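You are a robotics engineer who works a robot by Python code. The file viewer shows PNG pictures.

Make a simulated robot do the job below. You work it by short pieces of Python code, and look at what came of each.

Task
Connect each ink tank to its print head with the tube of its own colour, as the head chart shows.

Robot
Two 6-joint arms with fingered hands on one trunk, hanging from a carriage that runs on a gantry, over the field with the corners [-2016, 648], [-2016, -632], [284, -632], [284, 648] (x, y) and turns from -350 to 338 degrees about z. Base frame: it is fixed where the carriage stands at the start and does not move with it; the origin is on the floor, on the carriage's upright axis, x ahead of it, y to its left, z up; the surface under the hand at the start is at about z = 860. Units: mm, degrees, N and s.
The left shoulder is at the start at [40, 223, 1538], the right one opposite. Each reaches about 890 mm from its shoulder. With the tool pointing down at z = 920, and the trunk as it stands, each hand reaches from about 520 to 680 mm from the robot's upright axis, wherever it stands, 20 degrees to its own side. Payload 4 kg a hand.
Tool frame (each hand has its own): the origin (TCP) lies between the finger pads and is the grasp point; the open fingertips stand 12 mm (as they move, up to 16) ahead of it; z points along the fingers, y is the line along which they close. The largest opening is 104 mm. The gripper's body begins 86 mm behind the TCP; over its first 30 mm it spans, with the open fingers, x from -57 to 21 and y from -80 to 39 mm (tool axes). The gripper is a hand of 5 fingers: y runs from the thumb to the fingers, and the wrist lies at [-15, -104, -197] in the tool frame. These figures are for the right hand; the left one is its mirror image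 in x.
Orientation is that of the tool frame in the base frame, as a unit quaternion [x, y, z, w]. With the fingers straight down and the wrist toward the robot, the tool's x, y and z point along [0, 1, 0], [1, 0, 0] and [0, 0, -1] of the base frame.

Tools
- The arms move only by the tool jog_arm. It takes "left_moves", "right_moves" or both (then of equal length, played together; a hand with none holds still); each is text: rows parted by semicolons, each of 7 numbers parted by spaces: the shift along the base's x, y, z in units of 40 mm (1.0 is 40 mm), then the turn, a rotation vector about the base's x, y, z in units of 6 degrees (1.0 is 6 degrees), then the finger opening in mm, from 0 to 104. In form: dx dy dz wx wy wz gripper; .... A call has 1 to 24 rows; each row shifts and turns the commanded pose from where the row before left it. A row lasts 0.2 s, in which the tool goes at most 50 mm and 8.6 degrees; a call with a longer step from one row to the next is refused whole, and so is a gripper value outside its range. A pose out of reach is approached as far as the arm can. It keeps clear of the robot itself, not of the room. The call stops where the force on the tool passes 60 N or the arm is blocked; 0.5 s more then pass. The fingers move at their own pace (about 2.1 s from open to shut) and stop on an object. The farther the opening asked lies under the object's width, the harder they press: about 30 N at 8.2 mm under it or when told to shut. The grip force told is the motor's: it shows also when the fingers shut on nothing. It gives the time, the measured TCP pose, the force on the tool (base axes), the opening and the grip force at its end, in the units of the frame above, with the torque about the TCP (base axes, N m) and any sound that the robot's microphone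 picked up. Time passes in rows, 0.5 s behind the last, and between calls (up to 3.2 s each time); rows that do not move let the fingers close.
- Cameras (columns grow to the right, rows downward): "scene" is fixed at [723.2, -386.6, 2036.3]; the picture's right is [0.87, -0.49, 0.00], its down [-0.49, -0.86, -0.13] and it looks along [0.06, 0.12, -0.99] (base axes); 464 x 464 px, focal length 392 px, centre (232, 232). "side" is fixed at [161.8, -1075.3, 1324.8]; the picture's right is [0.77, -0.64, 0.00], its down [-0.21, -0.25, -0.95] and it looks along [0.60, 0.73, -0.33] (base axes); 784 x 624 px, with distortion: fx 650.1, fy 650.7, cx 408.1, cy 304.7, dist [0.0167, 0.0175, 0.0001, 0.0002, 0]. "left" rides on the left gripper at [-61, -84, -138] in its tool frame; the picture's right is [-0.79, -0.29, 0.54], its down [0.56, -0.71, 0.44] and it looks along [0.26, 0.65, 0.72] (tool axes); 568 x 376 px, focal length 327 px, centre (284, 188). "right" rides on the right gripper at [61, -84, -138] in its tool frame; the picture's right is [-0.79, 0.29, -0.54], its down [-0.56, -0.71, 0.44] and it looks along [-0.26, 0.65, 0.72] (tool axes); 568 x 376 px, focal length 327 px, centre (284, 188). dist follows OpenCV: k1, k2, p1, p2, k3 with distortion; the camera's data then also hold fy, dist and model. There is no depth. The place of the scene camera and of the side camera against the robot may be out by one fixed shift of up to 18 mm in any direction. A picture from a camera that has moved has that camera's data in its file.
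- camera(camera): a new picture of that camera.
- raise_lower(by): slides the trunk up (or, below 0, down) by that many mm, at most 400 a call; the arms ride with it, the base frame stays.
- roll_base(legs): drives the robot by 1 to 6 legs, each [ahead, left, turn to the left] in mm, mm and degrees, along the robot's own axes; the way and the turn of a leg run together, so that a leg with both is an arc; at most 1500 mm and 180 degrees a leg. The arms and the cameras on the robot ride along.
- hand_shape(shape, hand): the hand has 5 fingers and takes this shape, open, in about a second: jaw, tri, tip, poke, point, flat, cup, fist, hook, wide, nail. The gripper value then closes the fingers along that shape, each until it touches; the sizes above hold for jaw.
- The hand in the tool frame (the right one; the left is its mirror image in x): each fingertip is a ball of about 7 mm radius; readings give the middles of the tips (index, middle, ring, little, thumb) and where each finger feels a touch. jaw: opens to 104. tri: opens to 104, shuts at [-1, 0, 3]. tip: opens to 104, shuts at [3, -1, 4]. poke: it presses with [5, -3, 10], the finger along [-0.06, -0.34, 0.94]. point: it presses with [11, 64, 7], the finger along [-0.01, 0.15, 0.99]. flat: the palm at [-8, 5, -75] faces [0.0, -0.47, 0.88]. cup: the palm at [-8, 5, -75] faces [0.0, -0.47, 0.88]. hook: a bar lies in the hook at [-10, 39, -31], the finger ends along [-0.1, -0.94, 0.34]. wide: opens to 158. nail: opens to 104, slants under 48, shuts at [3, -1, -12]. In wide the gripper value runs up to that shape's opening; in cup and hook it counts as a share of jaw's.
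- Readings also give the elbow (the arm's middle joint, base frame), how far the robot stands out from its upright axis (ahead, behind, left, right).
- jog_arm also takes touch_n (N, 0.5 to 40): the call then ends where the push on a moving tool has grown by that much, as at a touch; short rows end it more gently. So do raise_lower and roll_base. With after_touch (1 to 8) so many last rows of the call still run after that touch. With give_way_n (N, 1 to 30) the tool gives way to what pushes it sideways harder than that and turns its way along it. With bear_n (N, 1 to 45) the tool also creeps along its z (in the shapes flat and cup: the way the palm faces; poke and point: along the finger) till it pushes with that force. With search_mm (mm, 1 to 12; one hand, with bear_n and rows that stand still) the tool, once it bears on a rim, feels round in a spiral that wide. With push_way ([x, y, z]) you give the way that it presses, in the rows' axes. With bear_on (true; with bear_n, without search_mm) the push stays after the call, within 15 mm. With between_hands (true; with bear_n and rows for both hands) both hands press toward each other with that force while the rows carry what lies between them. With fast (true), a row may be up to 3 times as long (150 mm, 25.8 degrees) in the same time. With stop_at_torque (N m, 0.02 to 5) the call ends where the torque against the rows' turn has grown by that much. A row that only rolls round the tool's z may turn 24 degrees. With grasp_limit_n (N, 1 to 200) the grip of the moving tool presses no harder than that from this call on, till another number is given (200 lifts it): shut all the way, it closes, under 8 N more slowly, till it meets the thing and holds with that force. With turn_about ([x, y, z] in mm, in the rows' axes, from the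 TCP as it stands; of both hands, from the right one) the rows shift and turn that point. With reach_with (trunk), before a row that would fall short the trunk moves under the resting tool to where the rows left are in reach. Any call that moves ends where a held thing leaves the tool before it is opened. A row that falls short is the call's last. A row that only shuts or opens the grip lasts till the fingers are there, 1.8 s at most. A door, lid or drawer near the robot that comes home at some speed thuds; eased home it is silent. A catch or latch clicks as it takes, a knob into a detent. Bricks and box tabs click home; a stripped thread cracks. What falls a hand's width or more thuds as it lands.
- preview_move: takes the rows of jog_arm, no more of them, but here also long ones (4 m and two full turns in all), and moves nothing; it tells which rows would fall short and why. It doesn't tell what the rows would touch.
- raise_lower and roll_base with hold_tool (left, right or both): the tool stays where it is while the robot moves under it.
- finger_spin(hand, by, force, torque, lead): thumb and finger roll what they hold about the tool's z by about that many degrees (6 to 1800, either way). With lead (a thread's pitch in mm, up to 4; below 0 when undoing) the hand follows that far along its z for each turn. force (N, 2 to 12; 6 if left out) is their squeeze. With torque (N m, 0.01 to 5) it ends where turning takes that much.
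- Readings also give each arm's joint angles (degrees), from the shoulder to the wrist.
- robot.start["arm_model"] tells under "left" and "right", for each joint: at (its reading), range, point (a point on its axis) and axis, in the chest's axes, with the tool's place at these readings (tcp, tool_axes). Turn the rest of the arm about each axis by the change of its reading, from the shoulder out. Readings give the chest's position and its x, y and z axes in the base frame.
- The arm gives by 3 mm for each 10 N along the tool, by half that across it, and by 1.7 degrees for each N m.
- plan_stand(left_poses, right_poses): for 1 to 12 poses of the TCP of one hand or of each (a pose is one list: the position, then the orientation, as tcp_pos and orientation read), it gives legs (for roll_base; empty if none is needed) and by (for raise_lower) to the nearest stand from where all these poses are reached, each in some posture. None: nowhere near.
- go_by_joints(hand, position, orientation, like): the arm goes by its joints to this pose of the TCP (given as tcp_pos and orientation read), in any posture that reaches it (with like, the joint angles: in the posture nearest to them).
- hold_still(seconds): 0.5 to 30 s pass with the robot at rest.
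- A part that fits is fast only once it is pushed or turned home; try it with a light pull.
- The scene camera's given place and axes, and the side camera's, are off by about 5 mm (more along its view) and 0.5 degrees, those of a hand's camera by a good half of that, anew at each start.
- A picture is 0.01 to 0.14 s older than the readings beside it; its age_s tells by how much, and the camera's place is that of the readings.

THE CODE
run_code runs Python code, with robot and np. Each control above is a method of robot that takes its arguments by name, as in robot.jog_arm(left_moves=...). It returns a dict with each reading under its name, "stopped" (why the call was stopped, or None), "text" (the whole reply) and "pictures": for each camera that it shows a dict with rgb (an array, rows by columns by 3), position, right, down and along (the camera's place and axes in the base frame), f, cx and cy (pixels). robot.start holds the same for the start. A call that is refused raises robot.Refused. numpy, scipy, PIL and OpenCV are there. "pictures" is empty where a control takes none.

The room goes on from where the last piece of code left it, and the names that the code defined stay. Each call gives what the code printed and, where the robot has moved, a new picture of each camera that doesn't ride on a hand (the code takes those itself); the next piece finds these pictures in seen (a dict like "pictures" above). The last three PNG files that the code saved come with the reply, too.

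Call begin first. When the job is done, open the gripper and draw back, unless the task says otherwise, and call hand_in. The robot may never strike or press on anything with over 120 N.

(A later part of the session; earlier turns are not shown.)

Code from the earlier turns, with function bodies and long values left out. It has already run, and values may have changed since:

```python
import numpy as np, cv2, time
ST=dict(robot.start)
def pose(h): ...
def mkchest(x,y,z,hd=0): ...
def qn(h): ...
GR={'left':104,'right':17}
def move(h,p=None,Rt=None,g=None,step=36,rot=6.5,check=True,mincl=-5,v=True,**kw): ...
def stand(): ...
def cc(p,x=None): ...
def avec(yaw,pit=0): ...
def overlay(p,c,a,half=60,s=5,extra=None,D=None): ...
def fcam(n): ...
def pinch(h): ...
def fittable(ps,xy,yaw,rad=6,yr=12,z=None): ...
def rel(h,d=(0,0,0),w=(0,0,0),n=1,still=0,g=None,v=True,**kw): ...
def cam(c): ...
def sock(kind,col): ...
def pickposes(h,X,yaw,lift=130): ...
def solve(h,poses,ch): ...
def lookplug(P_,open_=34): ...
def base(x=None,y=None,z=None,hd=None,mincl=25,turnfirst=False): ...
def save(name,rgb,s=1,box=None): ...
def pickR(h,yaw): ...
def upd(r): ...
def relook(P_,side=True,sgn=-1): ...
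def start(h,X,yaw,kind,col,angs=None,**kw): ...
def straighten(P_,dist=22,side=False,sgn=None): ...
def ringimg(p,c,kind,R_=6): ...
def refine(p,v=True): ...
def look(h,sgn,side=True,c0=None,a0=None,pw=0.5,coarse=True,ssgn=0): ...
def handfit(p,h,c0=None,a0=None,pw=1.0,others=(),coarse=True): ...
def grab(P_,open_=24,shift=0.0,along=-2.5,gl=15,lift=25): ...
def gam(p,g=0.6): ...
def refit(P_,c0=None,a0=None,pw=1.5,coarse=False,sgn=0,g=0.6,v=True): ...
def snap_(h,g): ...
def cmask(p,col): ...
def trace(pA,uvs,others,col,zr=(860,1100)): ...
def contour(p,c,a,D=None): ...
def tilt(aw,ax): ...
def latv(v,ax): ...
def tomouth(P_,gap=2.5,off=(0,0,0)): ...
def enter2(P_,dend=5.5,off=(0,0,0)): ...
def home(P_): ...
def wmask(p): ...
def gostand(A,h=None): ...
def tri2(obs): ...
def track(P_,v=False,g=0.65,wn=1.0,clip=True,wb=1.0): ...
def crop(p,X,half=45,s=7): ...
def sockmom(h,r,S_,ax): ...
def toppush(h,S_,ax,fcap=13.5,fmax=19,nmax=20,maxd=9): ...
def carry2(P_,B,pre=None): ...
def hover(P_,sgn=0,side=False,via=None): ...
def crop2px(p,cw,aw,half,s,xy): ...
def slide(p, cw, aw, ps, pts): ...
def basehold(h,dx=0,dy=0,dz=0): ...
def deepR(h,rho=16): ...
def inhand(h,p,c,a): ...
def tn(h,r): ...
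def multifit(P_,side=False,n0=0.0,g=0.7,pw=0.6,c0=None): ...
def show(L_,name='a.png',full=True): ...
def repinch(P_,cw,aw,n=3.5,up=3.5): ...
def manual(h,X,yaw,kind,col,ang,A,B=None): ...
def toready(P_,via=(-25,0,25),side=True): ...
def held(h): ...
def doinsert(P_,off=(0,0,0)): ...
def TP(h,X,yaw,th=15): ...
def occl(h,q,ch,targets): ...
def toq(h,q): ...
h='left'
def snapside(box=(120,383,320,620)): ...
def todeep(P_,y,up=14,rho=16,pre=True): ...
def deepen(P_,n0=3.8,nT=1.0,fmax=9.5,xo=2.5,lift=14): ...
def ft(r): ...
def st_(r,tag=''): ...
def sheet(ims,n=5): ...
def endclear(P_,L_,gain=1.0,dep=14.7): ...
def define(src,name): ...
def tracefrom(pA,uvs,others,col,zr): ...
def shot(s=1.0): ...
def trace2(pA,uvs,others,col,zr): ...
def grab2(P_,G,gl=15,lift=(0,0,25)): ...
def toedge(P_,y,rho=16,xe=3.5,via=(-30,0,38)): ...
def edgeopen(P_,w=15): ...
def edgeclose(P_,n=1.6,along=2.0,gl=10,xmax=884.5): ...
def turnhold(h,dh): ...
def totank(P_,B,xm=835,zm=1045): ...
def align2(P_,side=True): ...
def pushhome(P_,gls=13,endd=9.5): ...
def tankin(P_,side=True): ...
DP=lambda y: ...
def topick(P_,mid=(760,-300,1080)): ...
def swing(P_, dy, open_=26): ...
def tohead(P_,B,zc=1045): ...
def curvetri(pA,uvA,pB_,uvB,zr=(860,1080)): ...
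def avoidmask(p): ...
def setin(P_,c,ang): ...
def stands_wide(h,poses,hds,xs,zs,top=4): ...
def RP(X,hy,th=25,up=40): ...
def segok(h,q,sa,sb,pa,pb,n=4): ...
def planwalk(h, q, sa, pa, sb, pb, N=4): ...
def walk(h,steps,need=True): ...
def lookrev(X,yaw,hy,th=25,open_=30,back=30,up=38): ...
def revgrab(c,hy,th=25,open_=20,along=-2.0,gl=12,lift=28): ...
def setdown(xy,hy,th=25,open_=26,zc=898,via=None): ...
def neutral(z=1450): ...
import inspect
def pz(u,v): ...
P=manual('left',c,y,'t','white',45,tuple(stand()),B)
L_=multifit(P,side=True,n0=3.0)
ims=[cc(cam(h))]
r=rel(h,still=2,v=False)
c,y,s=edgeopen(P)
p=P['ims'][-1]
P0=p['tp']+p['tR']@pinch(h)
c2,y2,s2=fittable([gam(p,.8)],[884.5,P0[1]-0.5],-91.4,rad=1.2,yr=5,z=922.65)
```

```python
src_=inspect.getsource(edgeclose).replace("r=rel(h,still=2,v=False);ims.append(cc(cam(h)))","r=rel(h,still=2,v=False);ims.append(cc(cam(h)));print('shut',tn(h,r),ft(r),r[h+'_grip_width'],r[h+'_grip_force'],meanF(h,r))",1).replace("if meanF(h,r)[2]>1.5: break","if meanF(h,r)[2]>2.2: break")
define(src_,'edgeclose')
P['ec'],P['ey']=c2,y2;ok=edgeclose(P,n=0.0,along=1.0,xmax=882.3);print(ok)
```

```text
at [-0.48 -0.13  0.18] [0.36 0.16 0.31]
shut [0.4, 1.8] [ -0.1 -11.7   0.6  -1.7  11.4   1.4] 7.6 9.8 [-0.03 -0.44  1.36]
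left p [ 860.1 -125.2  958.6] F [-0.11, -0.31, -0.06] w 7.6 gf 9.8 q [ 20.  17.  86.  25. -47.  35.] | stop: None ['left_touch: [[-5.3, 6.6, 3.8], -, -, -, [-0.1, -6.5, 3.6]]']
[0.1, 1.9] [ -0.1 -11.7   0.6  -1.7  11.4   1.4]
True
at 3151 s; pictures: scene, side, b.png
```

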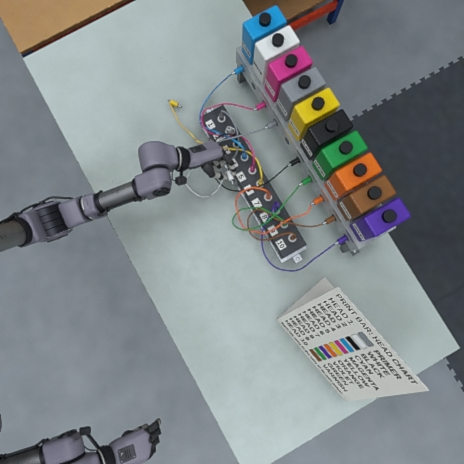

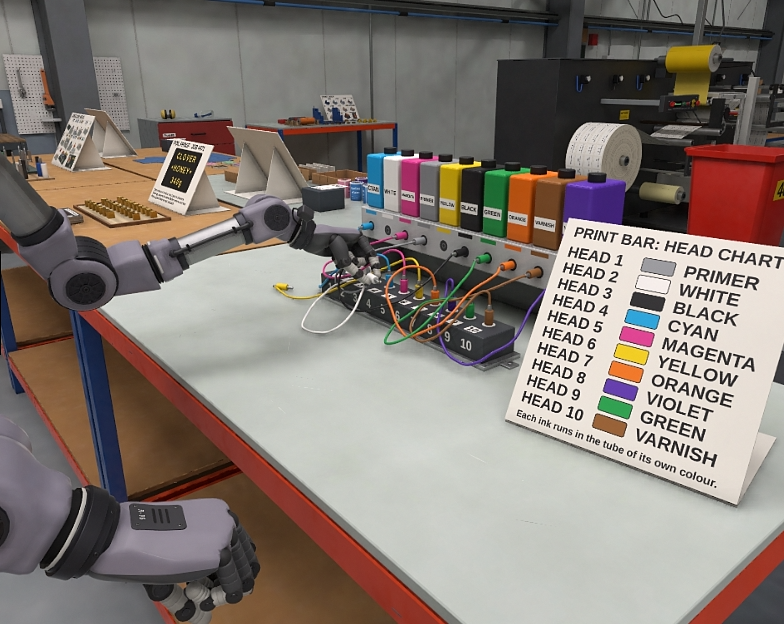

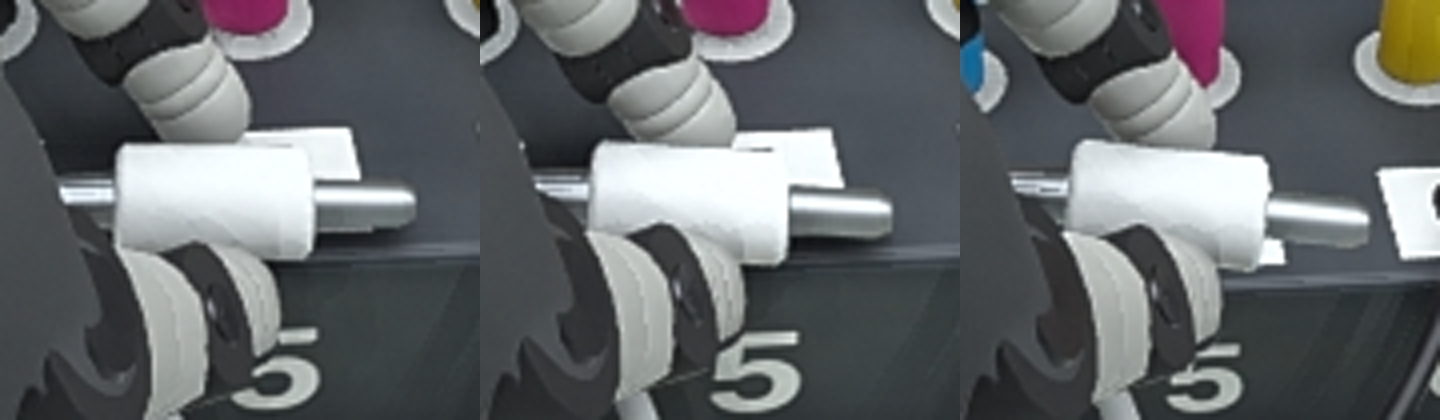

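```python
AVOID=[]
L_=totank(P,(275,54-146,1490,-15))
```

```text
None
stand [ 129.5 -289.8 1439.7  -14.7] [ 836.4 -125.2 1002.2]
left p [ 828.5 -148.  1048.3] F [-0.1, -0.6, -0.4] w 7.6 gf 9.8 q [ 30.   5.  81.   3. -93. 137.] | stop: None ['left_touch: [[-4.5, 7.3, 4.3], -, -, -, [-0.2, -7.9, 2.8]]']
None
stand [ 129.4 -289.8 1489.6  -14.7] [ 828.4 -149.4 1045.8]
stand [ 206.4  -88.1 1488.8  -14.9]
None
stand [ 270.2  -91.2 1489.5  -15.1] [ 904.    50.6 1046.1]
left p [ 907.    54.8 1076.3] F [-0.6, -0.2, -0.7] w 7.6 gf 9.7 q [ 19.   3.  95.   2. -96. 138.] | stop: None ['left_touch: [[-5.4, 6.4, 4.3], -, -, -, [0.3, -6.4, 2.7]]']
left p [974.7  53.  989.6] F [0.16, 0.35, -0.43] w 7.6 gf 10.0 q [ 29.   4.  64.   3. -74. 136.] | stop: None ['left_touch: [[-4.4, 7.4, 4.0], -, -, -, [-0.3, -7.4, 2.3]]']
alts(n,tilt,s) [(np.float64(2.5), np.float64(2.7), np.float64(0.502)), (np.float64(1.8), np.float64(0.2), np.float64(0.489)), (np.float64(1.2), np.float64(-4.5), np.float64(0.487)), (np.float64(2.2), np.float64(-8.3), np.float64(0.475))]
inhand [ 0.24 -2.43  2.55] [8.54 2.64]
[0.9, 0.6] tip-S [-35.5   -5.78  -1.73] [ 0.99 -0.14  0.07]
at 3171 s; pictures: scene, side, a.png
```

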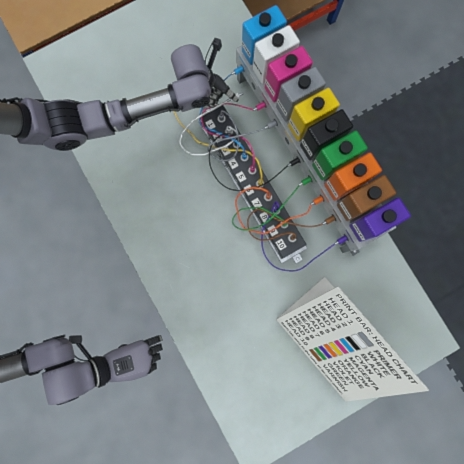

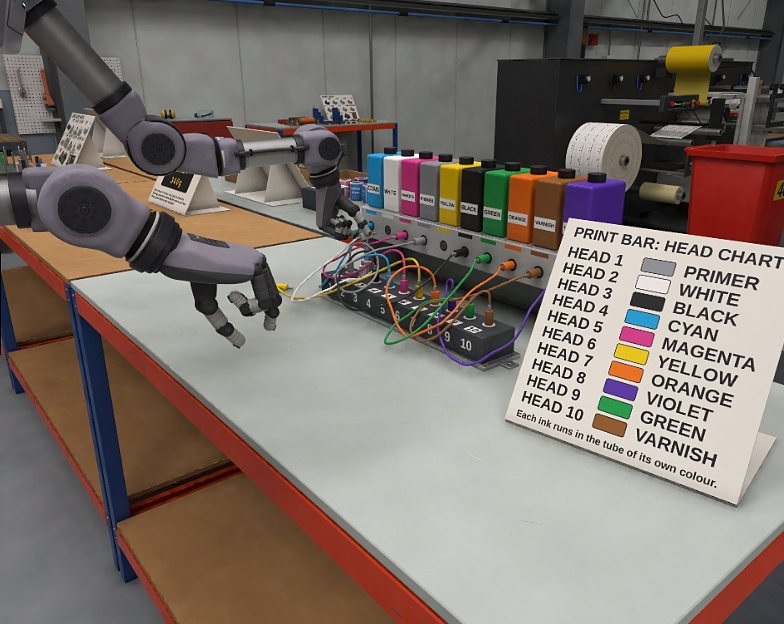

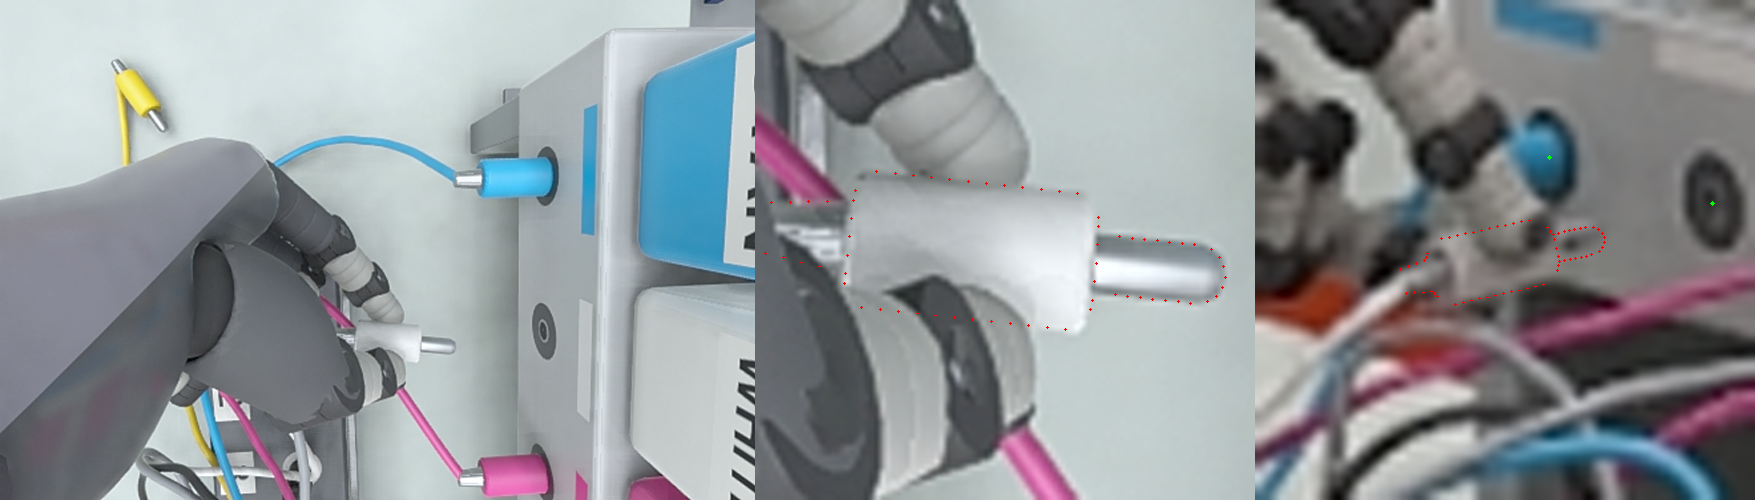

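```python
S_,ax_=sock('t','white')
ok=align2(P,True);print(ok,tn(h,ST),ST[h+'_grip_force'])
```

```text
alts(n,tilt,s) [(np.float64(0.5), np.float64(-4.3), np.float64(0.465)), (np.float64(0.5), np.float64(-4.4), np.float64(0.465)), (np.float64(1.5), np.float64(-0.9), np.float64(0.454)), (np.float64(1.7), np.float64(-9.3), np.float64(0.429))]
inhand [-0.07 -1.59  0.49] [12.01 -4.18]
[-19.     2.13   6.28] [0.99 0.01 0.15]
alts(n,tilt,s) [(np.float64(1.5), np.float64(-1.6), np.float64(0.467)), (np.float64(1.5), np.float64(-1.6), np.float64(0.467)), (np.float64(1.5), np.float64(-4.9), np.float64(0.455)), (np.float64(2.3), np.float64(1.0), np.float64(0.448))]
inhand [ 0.04 -1.93  1.5 ] [10.42 -1.54]
[-6.16 -0.4  -2.22] [ 1.   -0.    0.01] [ -0.1 -11.7   0.6  -1.9  12.    2.6]
True [1.5, 1.7] 10.0
at 3173 s; pictures: scene, side, a.png
```

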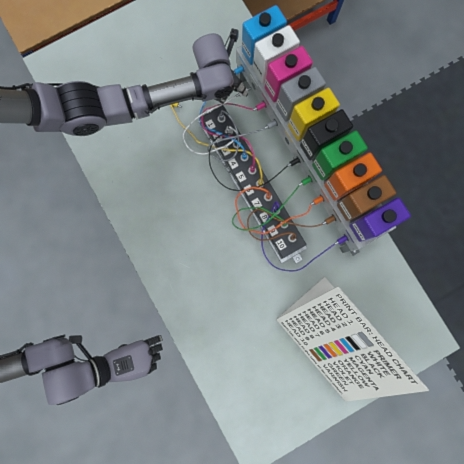

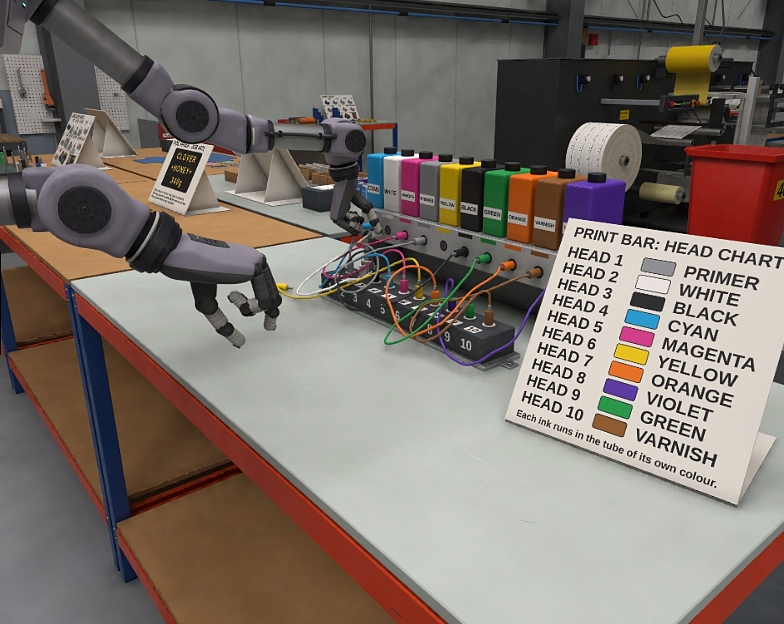

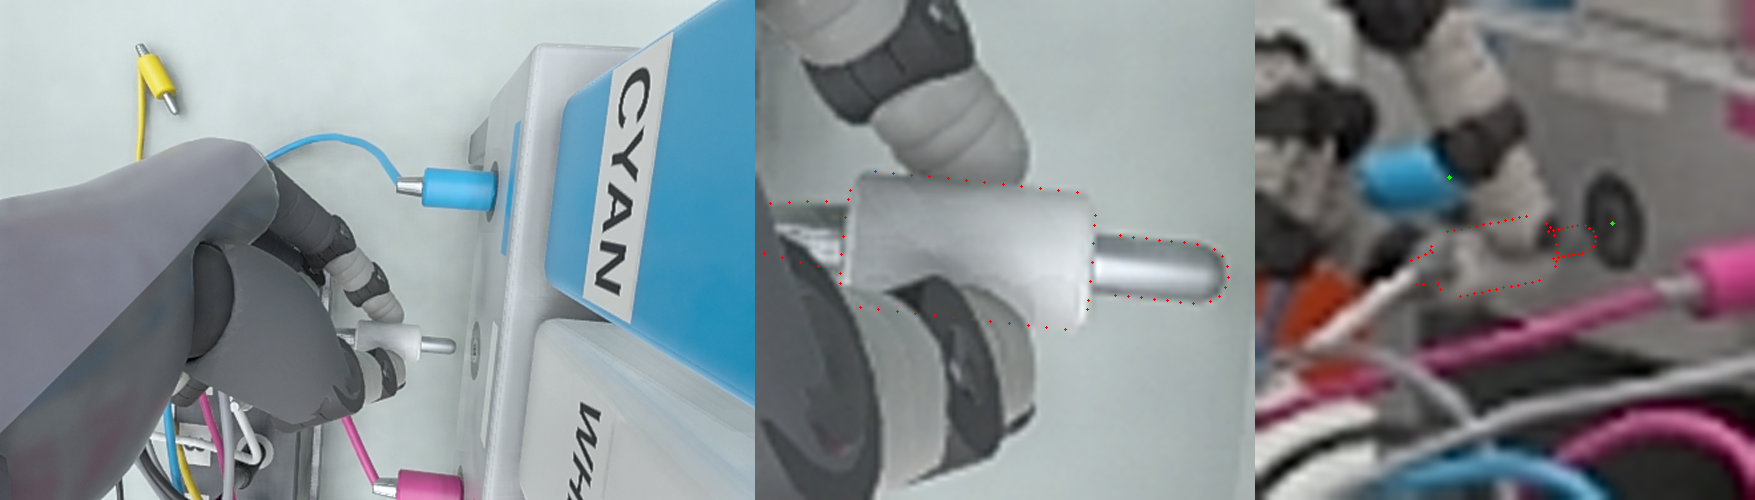

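```python
def sideavg(n=4,lo=60,gain=2.6):
    pss=[fcam('side') for i in range(n)];ps=dict(pss[0]);ps['rgb']=np.clip((np.mean([q['rgb'] for q in pss],0)-lo)*gain,0,255).astype(np.uint8);return ps
ps=sideavg();out=[];o2=[]
Lc=[]
for tl,n0 in [(-1.6,1.5),(2.7,2.5)]:
    L_=fixfit(P,tl,n0,x0=(0,-2,10),wn=0.02);print(L_['tip']-S_,L_['aw']);Lc.append(L_)
    out.append(overlay(ps,Lc[0]['cw'] if False else L_['cw'],L_['aw'],20,14));o2.append(cv2.resize(overlay(L_['p'],L_['cw'],L_['aw'],50,6),(560,560)))
out.append(cv2.resize(crop(ps,L_['cw'],20,14),(560,560)))
save('a.png',np.hstack(out));save('b.png',np.hstack(o2))
```

```text
inhand [ 0.06 -1.88  1.53] [10.26 -1.57] 0.302
[-6.13 -0.39 -2.26] [ 1.   -0.    0.01]
inhand [ 0.2  -2.49  2.37] [8.8  2.67] 0.293
[-6.17 -1.47 -5.25] [ 1.   -0.04 -0.06]
at 3173 s; pictures: a.png, b.png
```

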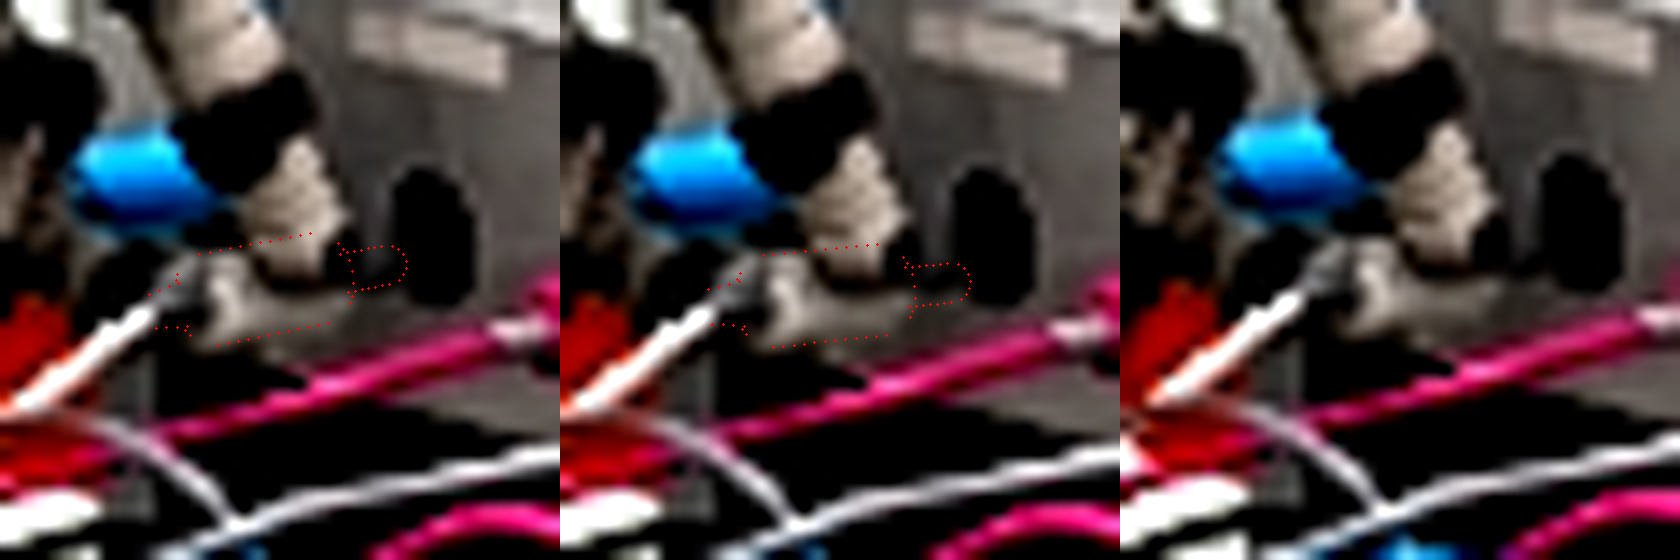

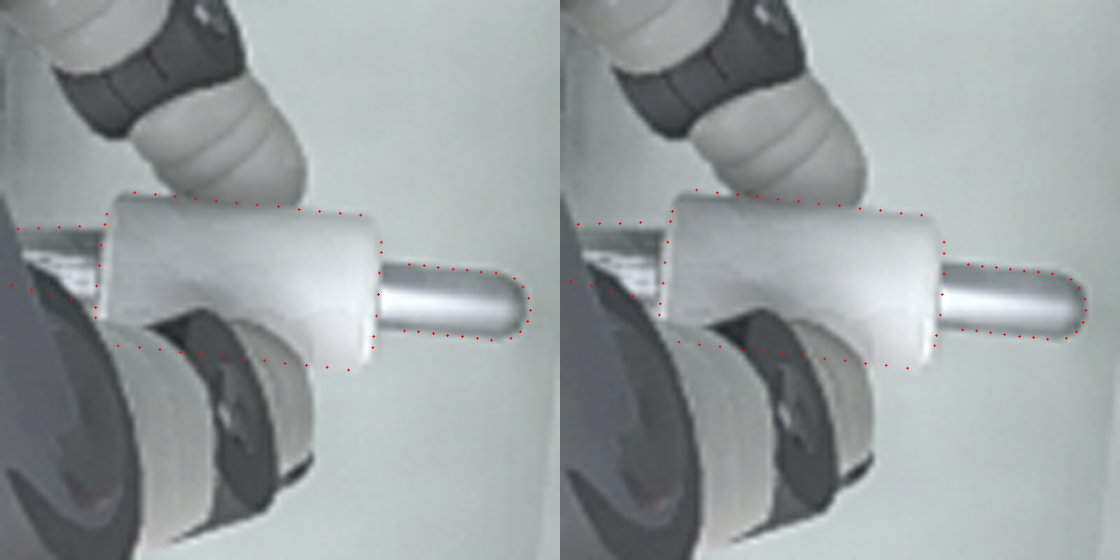

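```python
L_=fixfit(P,-1.0,1.6,x0=(0,-2,10),wn=0.02);print(L_['tip']-S_,L_['aw'])
print(tankin2(P))
```

```text
inhand [ 0.02 -1.92  1.59] [10.   -0.98] 0.295
[-6.18 -0.51 -2.62] [ 1.   -0.01  0.  ]
mouth: ball off [0.   0.85 0.18] gap 2.7 axis [ 1.   -0.01  0.01] tilt 0.9 s 0.37
[-0.3 0.1 l[0.1 0.3] t2] [1.3 -0.0 l[ 0.2 -0.2] t1] [1.5 -0.5 l[-0.2  0.4] t1] [5.3 0.2 l[-0.2  0.3] t2] [4.7 1.5 l[0.1 0.9] t1] [5.8 2.8 l[0.4 0.5] t1] [5.6 4.5 l[0.1 0.3] t0] entered ball [2.55 0.22 0.2 ] axis [ 1.  0. -0.] [-4.52  0.07  0.31]
13 steps [14.0 12.5N e(2.2,-2.8) F(1.4,-0.6) u(0.00,-0.00) w5.7 g20 s-2.5] [13.9 12.6N e(2.2,-2.9) F(1.5,-0.8) u(0.05,-0.00) w5.0 g20 s-2.3] [9.8 8.9N e(2.1,-1.2) F(0.3,-0.2) u(-0.04,0.02) w5.9 g21 s-2.6 ['heard: snap']]
pressed [-15.04   0.12   3.68] []
unloaded [-2.16  1.35 -4.19]
gap,tilt,off [-0.43 -1.35  3.89  0.21 -0.4 ] s 0.43
left p [ 949.4   87.3 1112. ] F [0.1, 0.1, 0.0] w 23.1 gf 0.0 q [  31.    8.   85.    6. -105.  143.] | stop: None []
DONE t white
True
at 3210 s; pictures: scene, side, b.png, c.png
```

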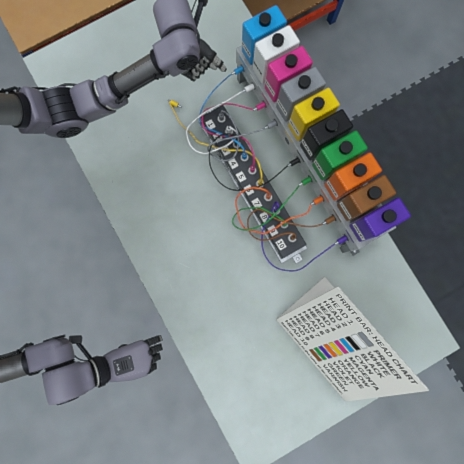

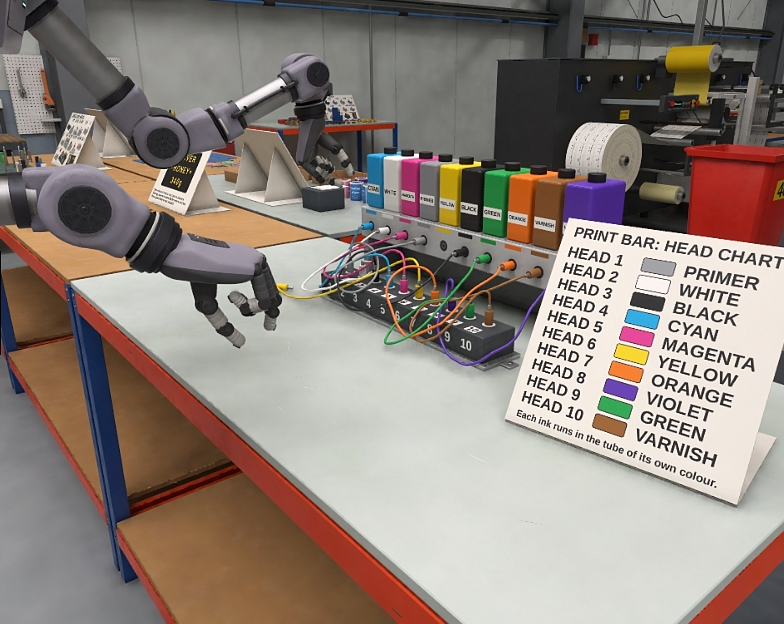

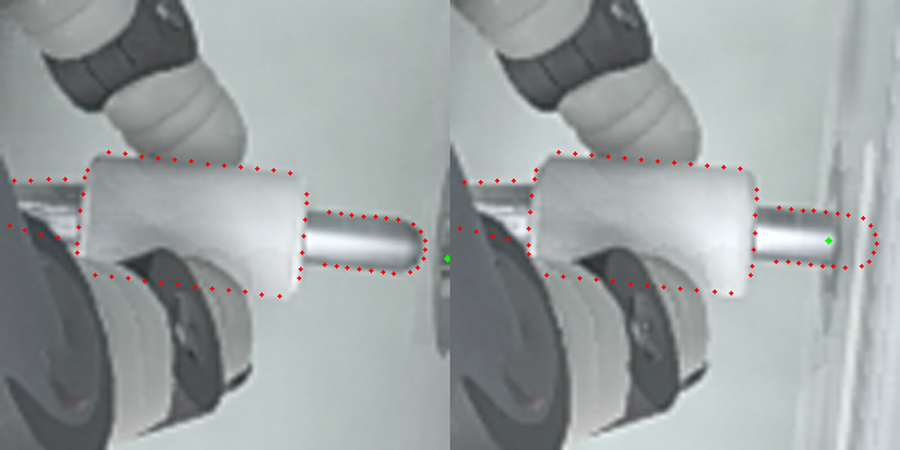

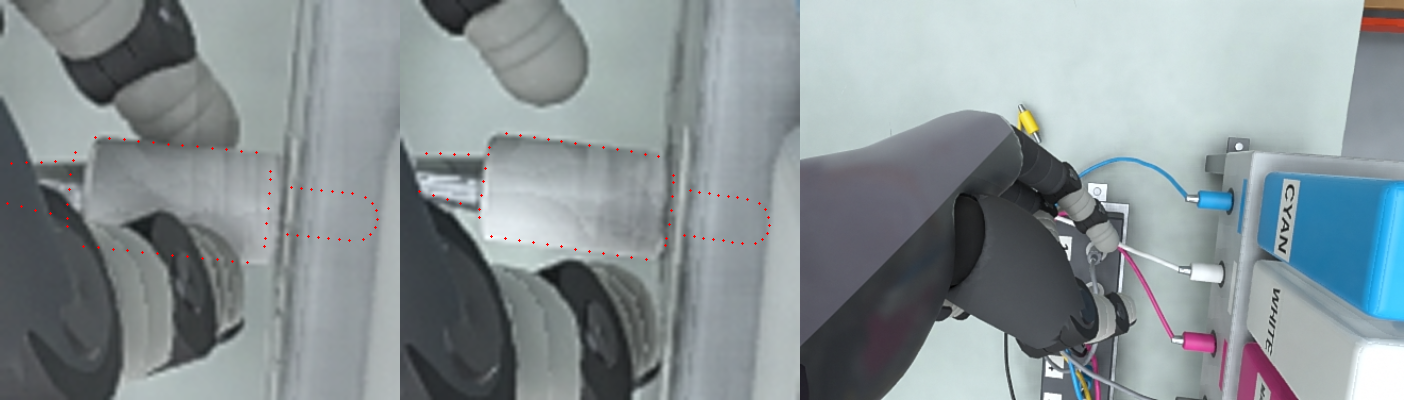

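```python
base(x=170)
move(h,*TP(h,[775,170,1010],-70,25),v=False);rel(h,still=2,v=False)
p1=cc(cam(h));save('a.png',cv2.resize(p1['rgb'],None,fx=2.4,fy=2.4,interpolation=cv2.INTER_CUBIC))
ps=fcam('scene');save('c.png',cv2.resize(ps['rgb'][70:290,140:360],None,fx=5,fy=5,interpolation=cv2.INTER_CUBIC))
Ty=np.array([825.3,198.3,867])
for yy in (-15,0):
    Xp=Ty+21*avec(yy);print(yy)
    res=stands_wide(h,pickposes(h,Xp,yy)+[TP(h,[840,165,875],-60,15)],(-30,-15,0),(170,220,260),(1330,1410),top=5)
```

```text
stand [ 175.3  -91.  1489.   -14.8]
-15
65.0 [ 170. -150. 1410.  -30.] [ -3.  30.  73. -14. -64. 141.] [49, 14, 144, 37] 235 280
65.0 [ 170. -375. 1330.  -15.] [ 15.  39.  57.   2. -51. 113.] [49, 14, 144, 37] 110 158
65.0 [ 170. -300. 1330.  -15.] [ 13.  33.  68.  -6. -60. 117.] [49, 14, 144, 37] 110 158
65.0 [ 170. -225. 1330.  -15.] [ 13.  25.  74. -14. -67. 118.] [49, 14, 144, 37] 110 158
65.0 [ 170. -300. 1410.  -15.] [ 18.  28.  47. -15. -44. 122.] [49, 14, 144, 37] 161 234
0
65.0 [ 170. -375. 1330.  -15.] [ 22.  35.  51.  -9. -59. 125.] [49, 14, 144, 37] 110 158
65.0 [ 170. -300. 1330.  -15.] [ 19.  29.  61. -14. -68. 129.] [49, 14, 144, 37] 110 158
65.0 [ 170. -225. 1410.  -15.] [ 23.  18.  47. -28. -60. 139.] [49, 14, 144, 37] 161 234
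65.0 [ 170. -150. 1410.  -15.] [ 23.  11.  50. -35. -65. 141.] [49, 14, 144, 37] 161 234
65.0 [ 220. -300. 1410.  -15.] [ 11.  27.  58. -18. -59. 137.] [49, 14, 144, 37] 134 227
at 3216 s; pictures: scene, side, a.png, c.png
```

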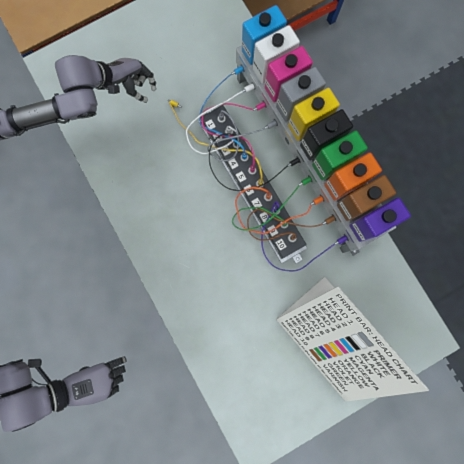

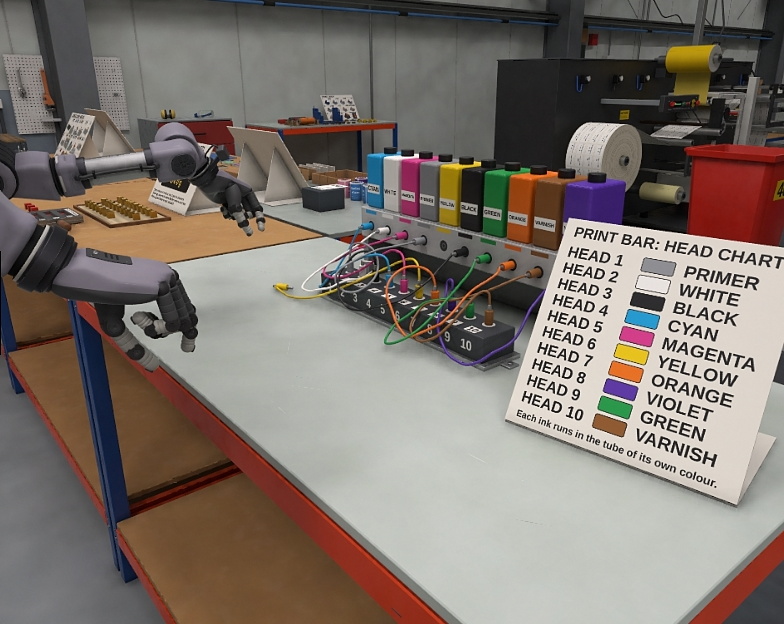

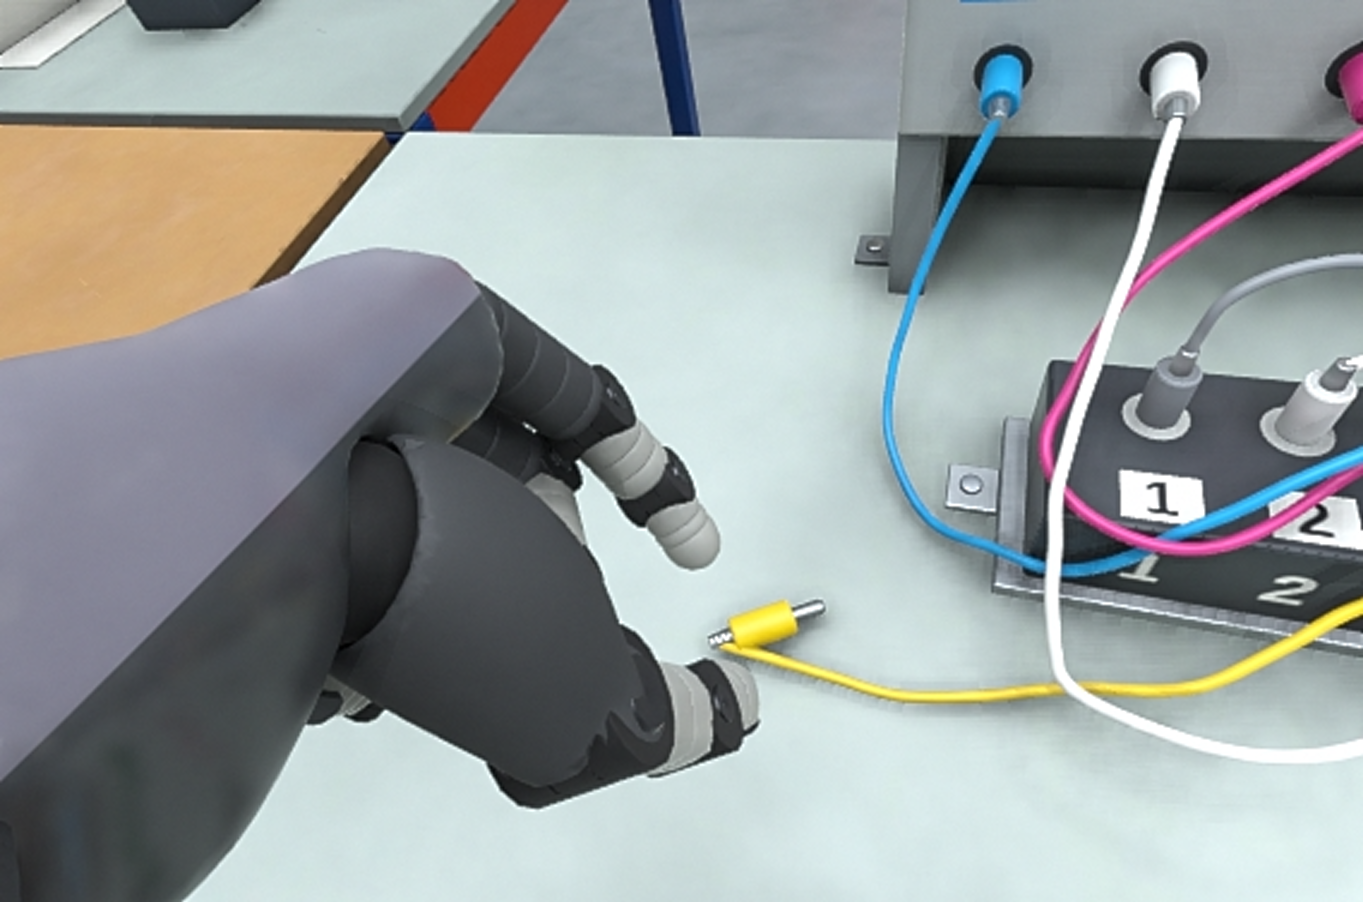

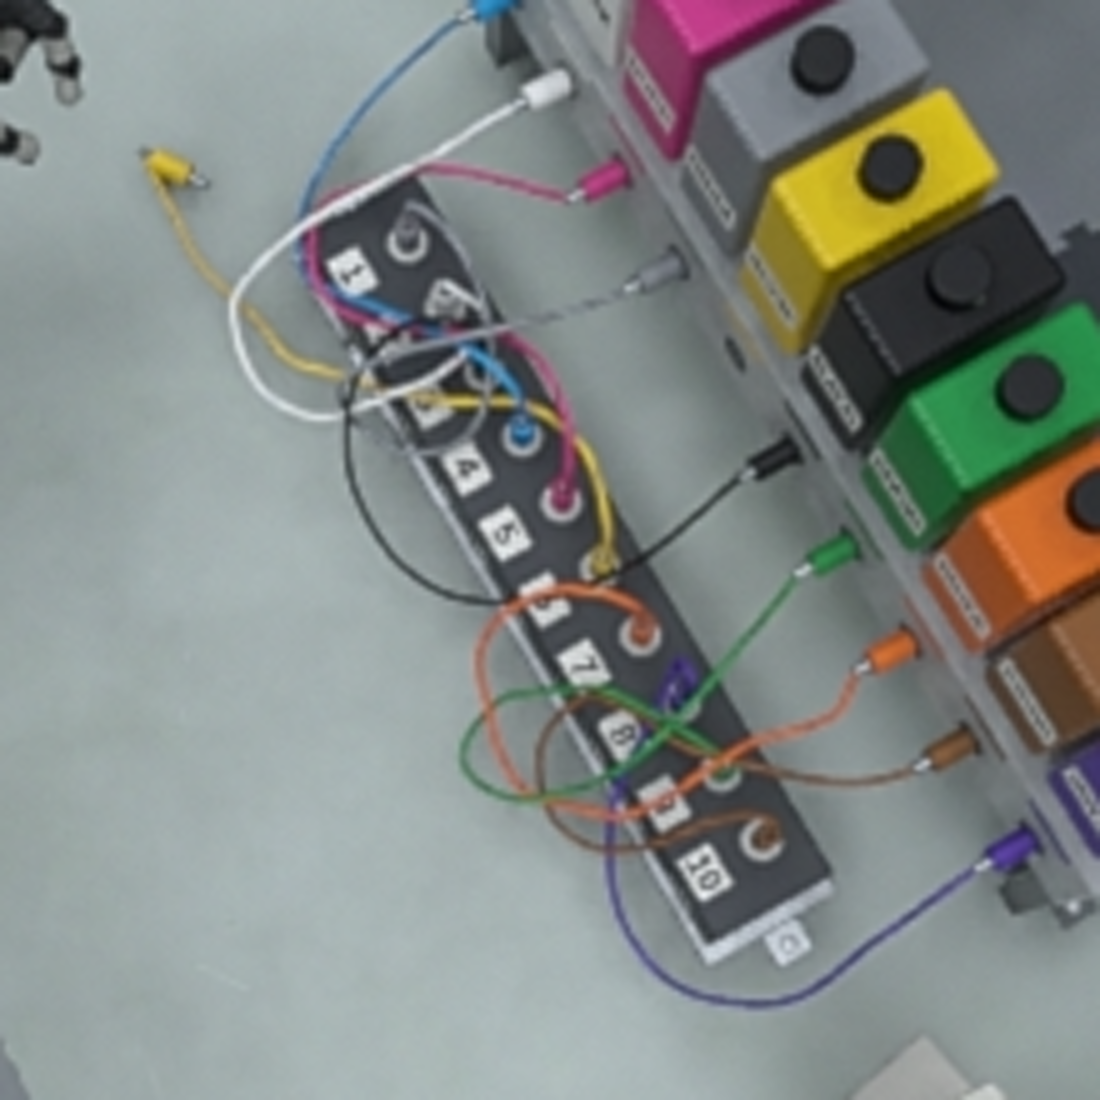

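```python
print(solve(h,DP(-132),mkchest(160,-290,1330,-15)))
W_=planwalk(h,qn(h),stand(),pose(h),(160,-290,1330,-15),TP(h,[800,205,945],-45,15))
walk(h,W_,need=False)
GR[h]=34;move(h,*TP(h,[808,205,915],-45,15),v=False);rel(h,still=2,v=False)
p=cc(cam(h));c,y,s=fittable([p],[837.3,181,867],-55,rad=7,yr=12);print(c,y,s)
save('a.png',np.hstack([cv2.resize(p['rgb'],None,fx=1.6,fy=1.6,interpolation=cv2.INTER_CUBIC)[:600],overlay(p,c,avec(y),60,5)]))
```

```text
(65.0, [array([ 13.49,  18.06,  96.1 ,  23.03, -49.66,  39.21]), array([ 17.62,  16.13,  83.58,  25.57, -42.34,  32.79])])
walk 54.5 [('A', array([797., 208., 947.])), ('T', array([ 160., -290., 1330.,  -15.]))]
None
None
stand [ 161.4 -286.6 1332.3  -14.6] [797.8 206.5 947.7]
[838.53 179.69 867.3 ] -58.210244116864786 0.5523727358054895
at 3227 s; pictures: scene, side, a.png
```

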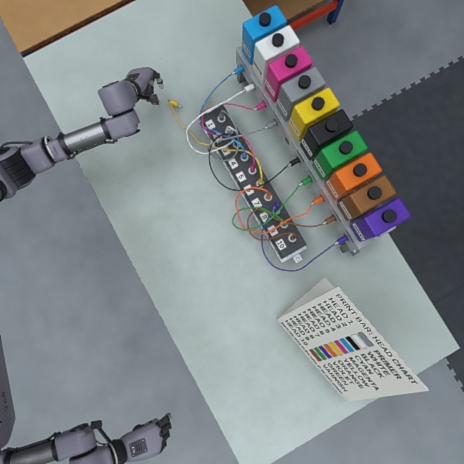

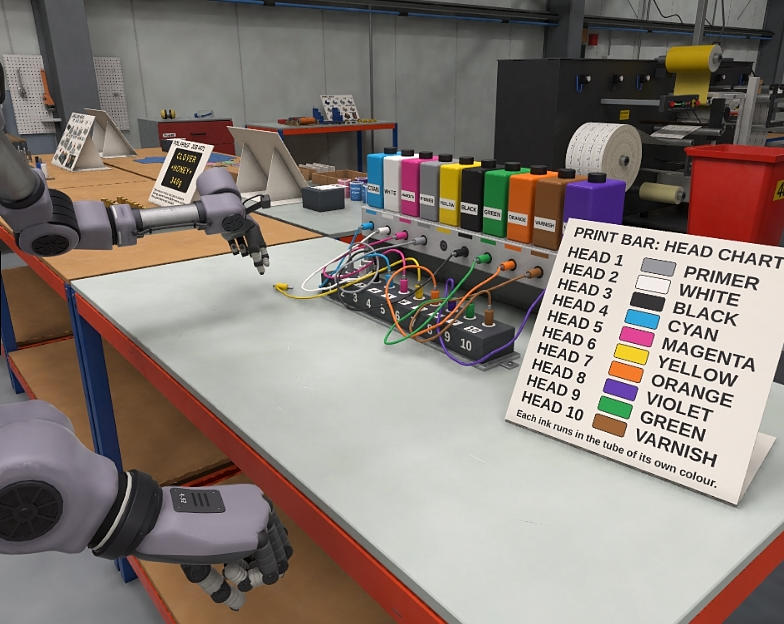

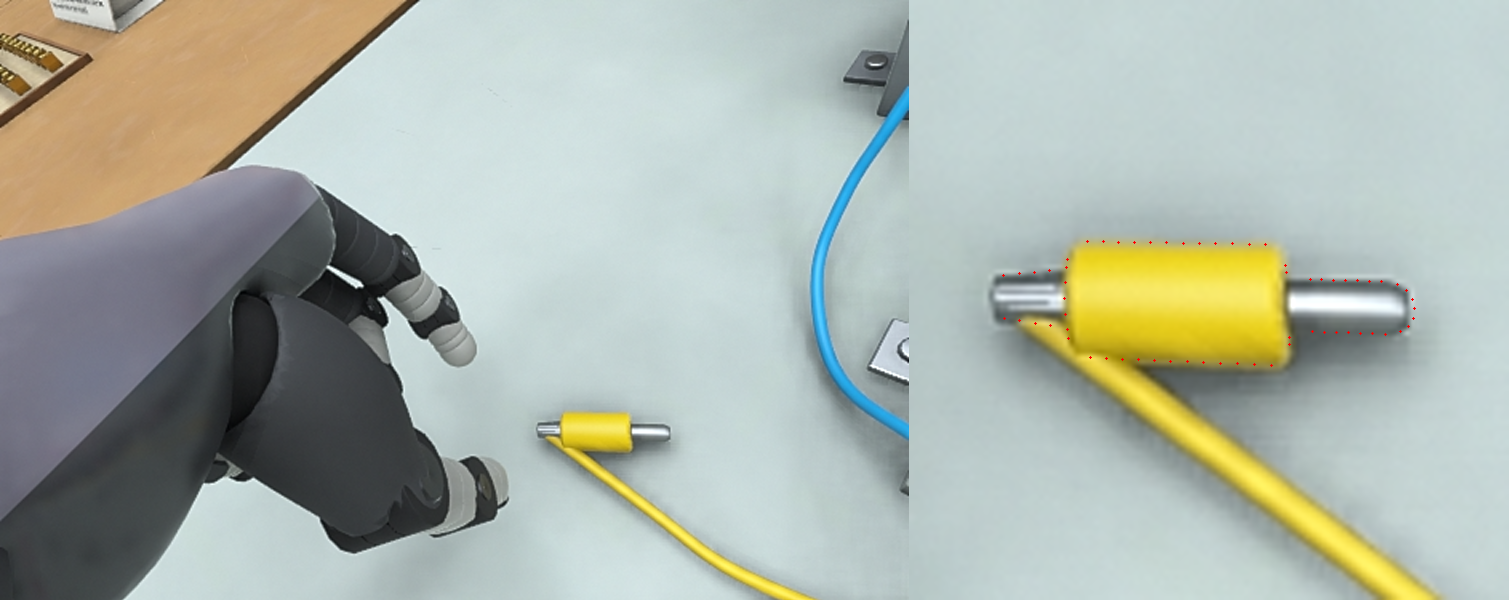

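```python
cy_,yy_=c.copy(),y
c,y=sweep(cy_,yy_,2,4,-35,rad=42,off=17,roll=-10)
```

```text
{'ok': True, 'm': 45, 'cl': 40, 'sm': 71, 'j2': 27, 'q': array([ 28.,  28.,  47., -20., -51.,  90.])}
left p [846.  181.6 925.5] F [-0.1, 1.3, 0.7] w 33.7 gf 0.1 q [ 19.  30.  71. -15. -67.  87.] | stop: None []
down [839.2  155.19 870.94] [-0.57  0.01  2.06] [None, None, None, None, [4.9, -26.8, 11.3]]
None
plug [844.97 198.75 867.3 ] 4.488773430406248 0.36365989367432416
at 3240 s; pictures: scene, side, a.png
```

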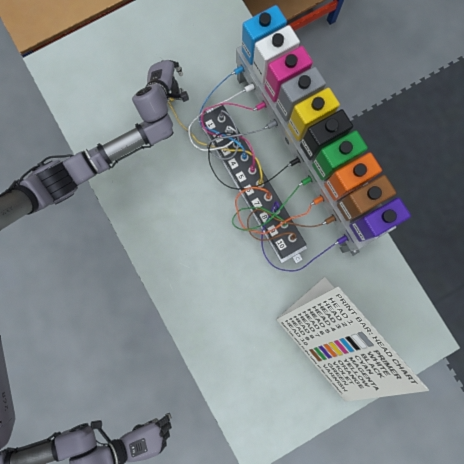

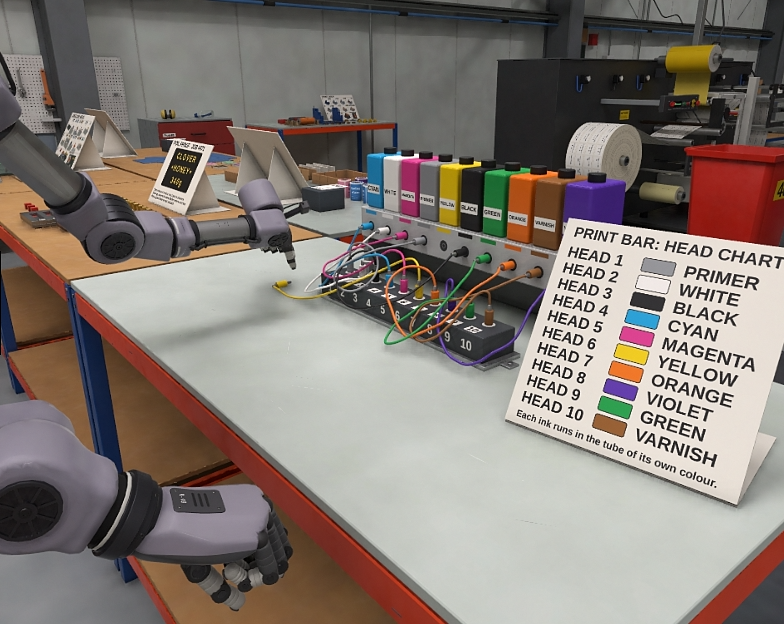

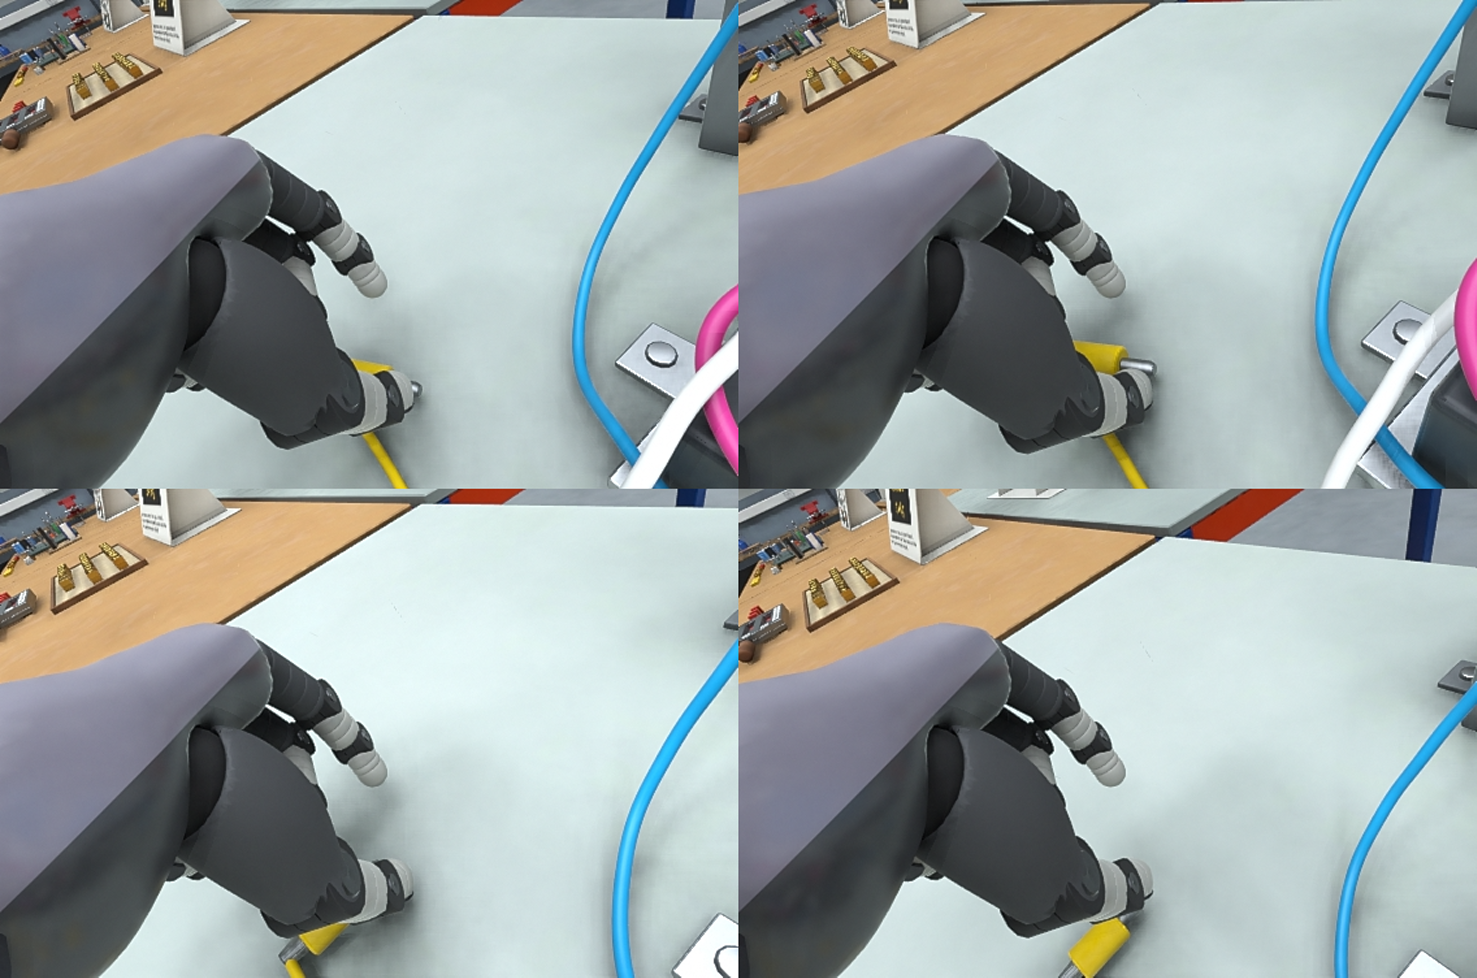

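```python
B=(275,-131-146,1490,-15)
P=manual('left',c,y,'t','yellow',45,tuple(stand()),B)
if P:
    s=lookplug(P)
    if s>0.35: ok=grab(P);print(ok,tn(h,ST),ft(ST))
```

```text
pick 64.9 [ 24.  26.  56. -19. -70. 132.] ins 58.0 [ 40.   5.  44.   3. -66. 135.] {'table': (117, 17), 'bar': (64, 17), 'rack': (23, 19), 'tanks': (11, 18), 'cam': (912, 0), 'bench2': (639, 11), 'chart': (336, 10)}
left p [804.9 195.5 996.3] F [-0.4, -0.4, -0.4] w 34.4 gf 0.0 q [ 17.  35.  86.  -8. -94. 127.] | stop: None []
plug [844.65 199.46 867.3 ] 4.0 0.59
touch at [0.25 2.6  1.05] [-0.71  0.08  2.5 ] [[-2.7, 20.2, 11.6], None, None, None, None]
left p [838.9 201.  869.9] F [1.09, -0.67, 3.67] w 7.7 gf 15.2 q [ 23.  26.  57. -18. -69. 132.] | stop: None ['left_touch: [[-3.5, 5.5, 4.9], -, -, -, [0.7, -8.7, 4.8]]']
left p [837.6 201.8 894. ] F [-0.14, 0.13, 0.15] w 9.4 gf 7.3 q [ 22.  28.  62. -17. -74. 130.] | stop: None ['left_touch: [[-4.0, 6.0, 4.7], -, -, -, [-1.2, -7.0, 4.4]]']
[-6.0, 9.6, 4.1] [0.2, -12.7, 3.0] []
handfit c(a,b,n)=[ 0.51 -1.63  3.51] ang(b,n)=[ 0.26 -0.26] tip=[28.21 -1.5   3.39] s=0.316
True [1.6, 1.9] [ -0.  -11.    0.2  -0.5  12.2   1.1]
at 3254 s; pictures: scene, side, a.png, c.png
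```

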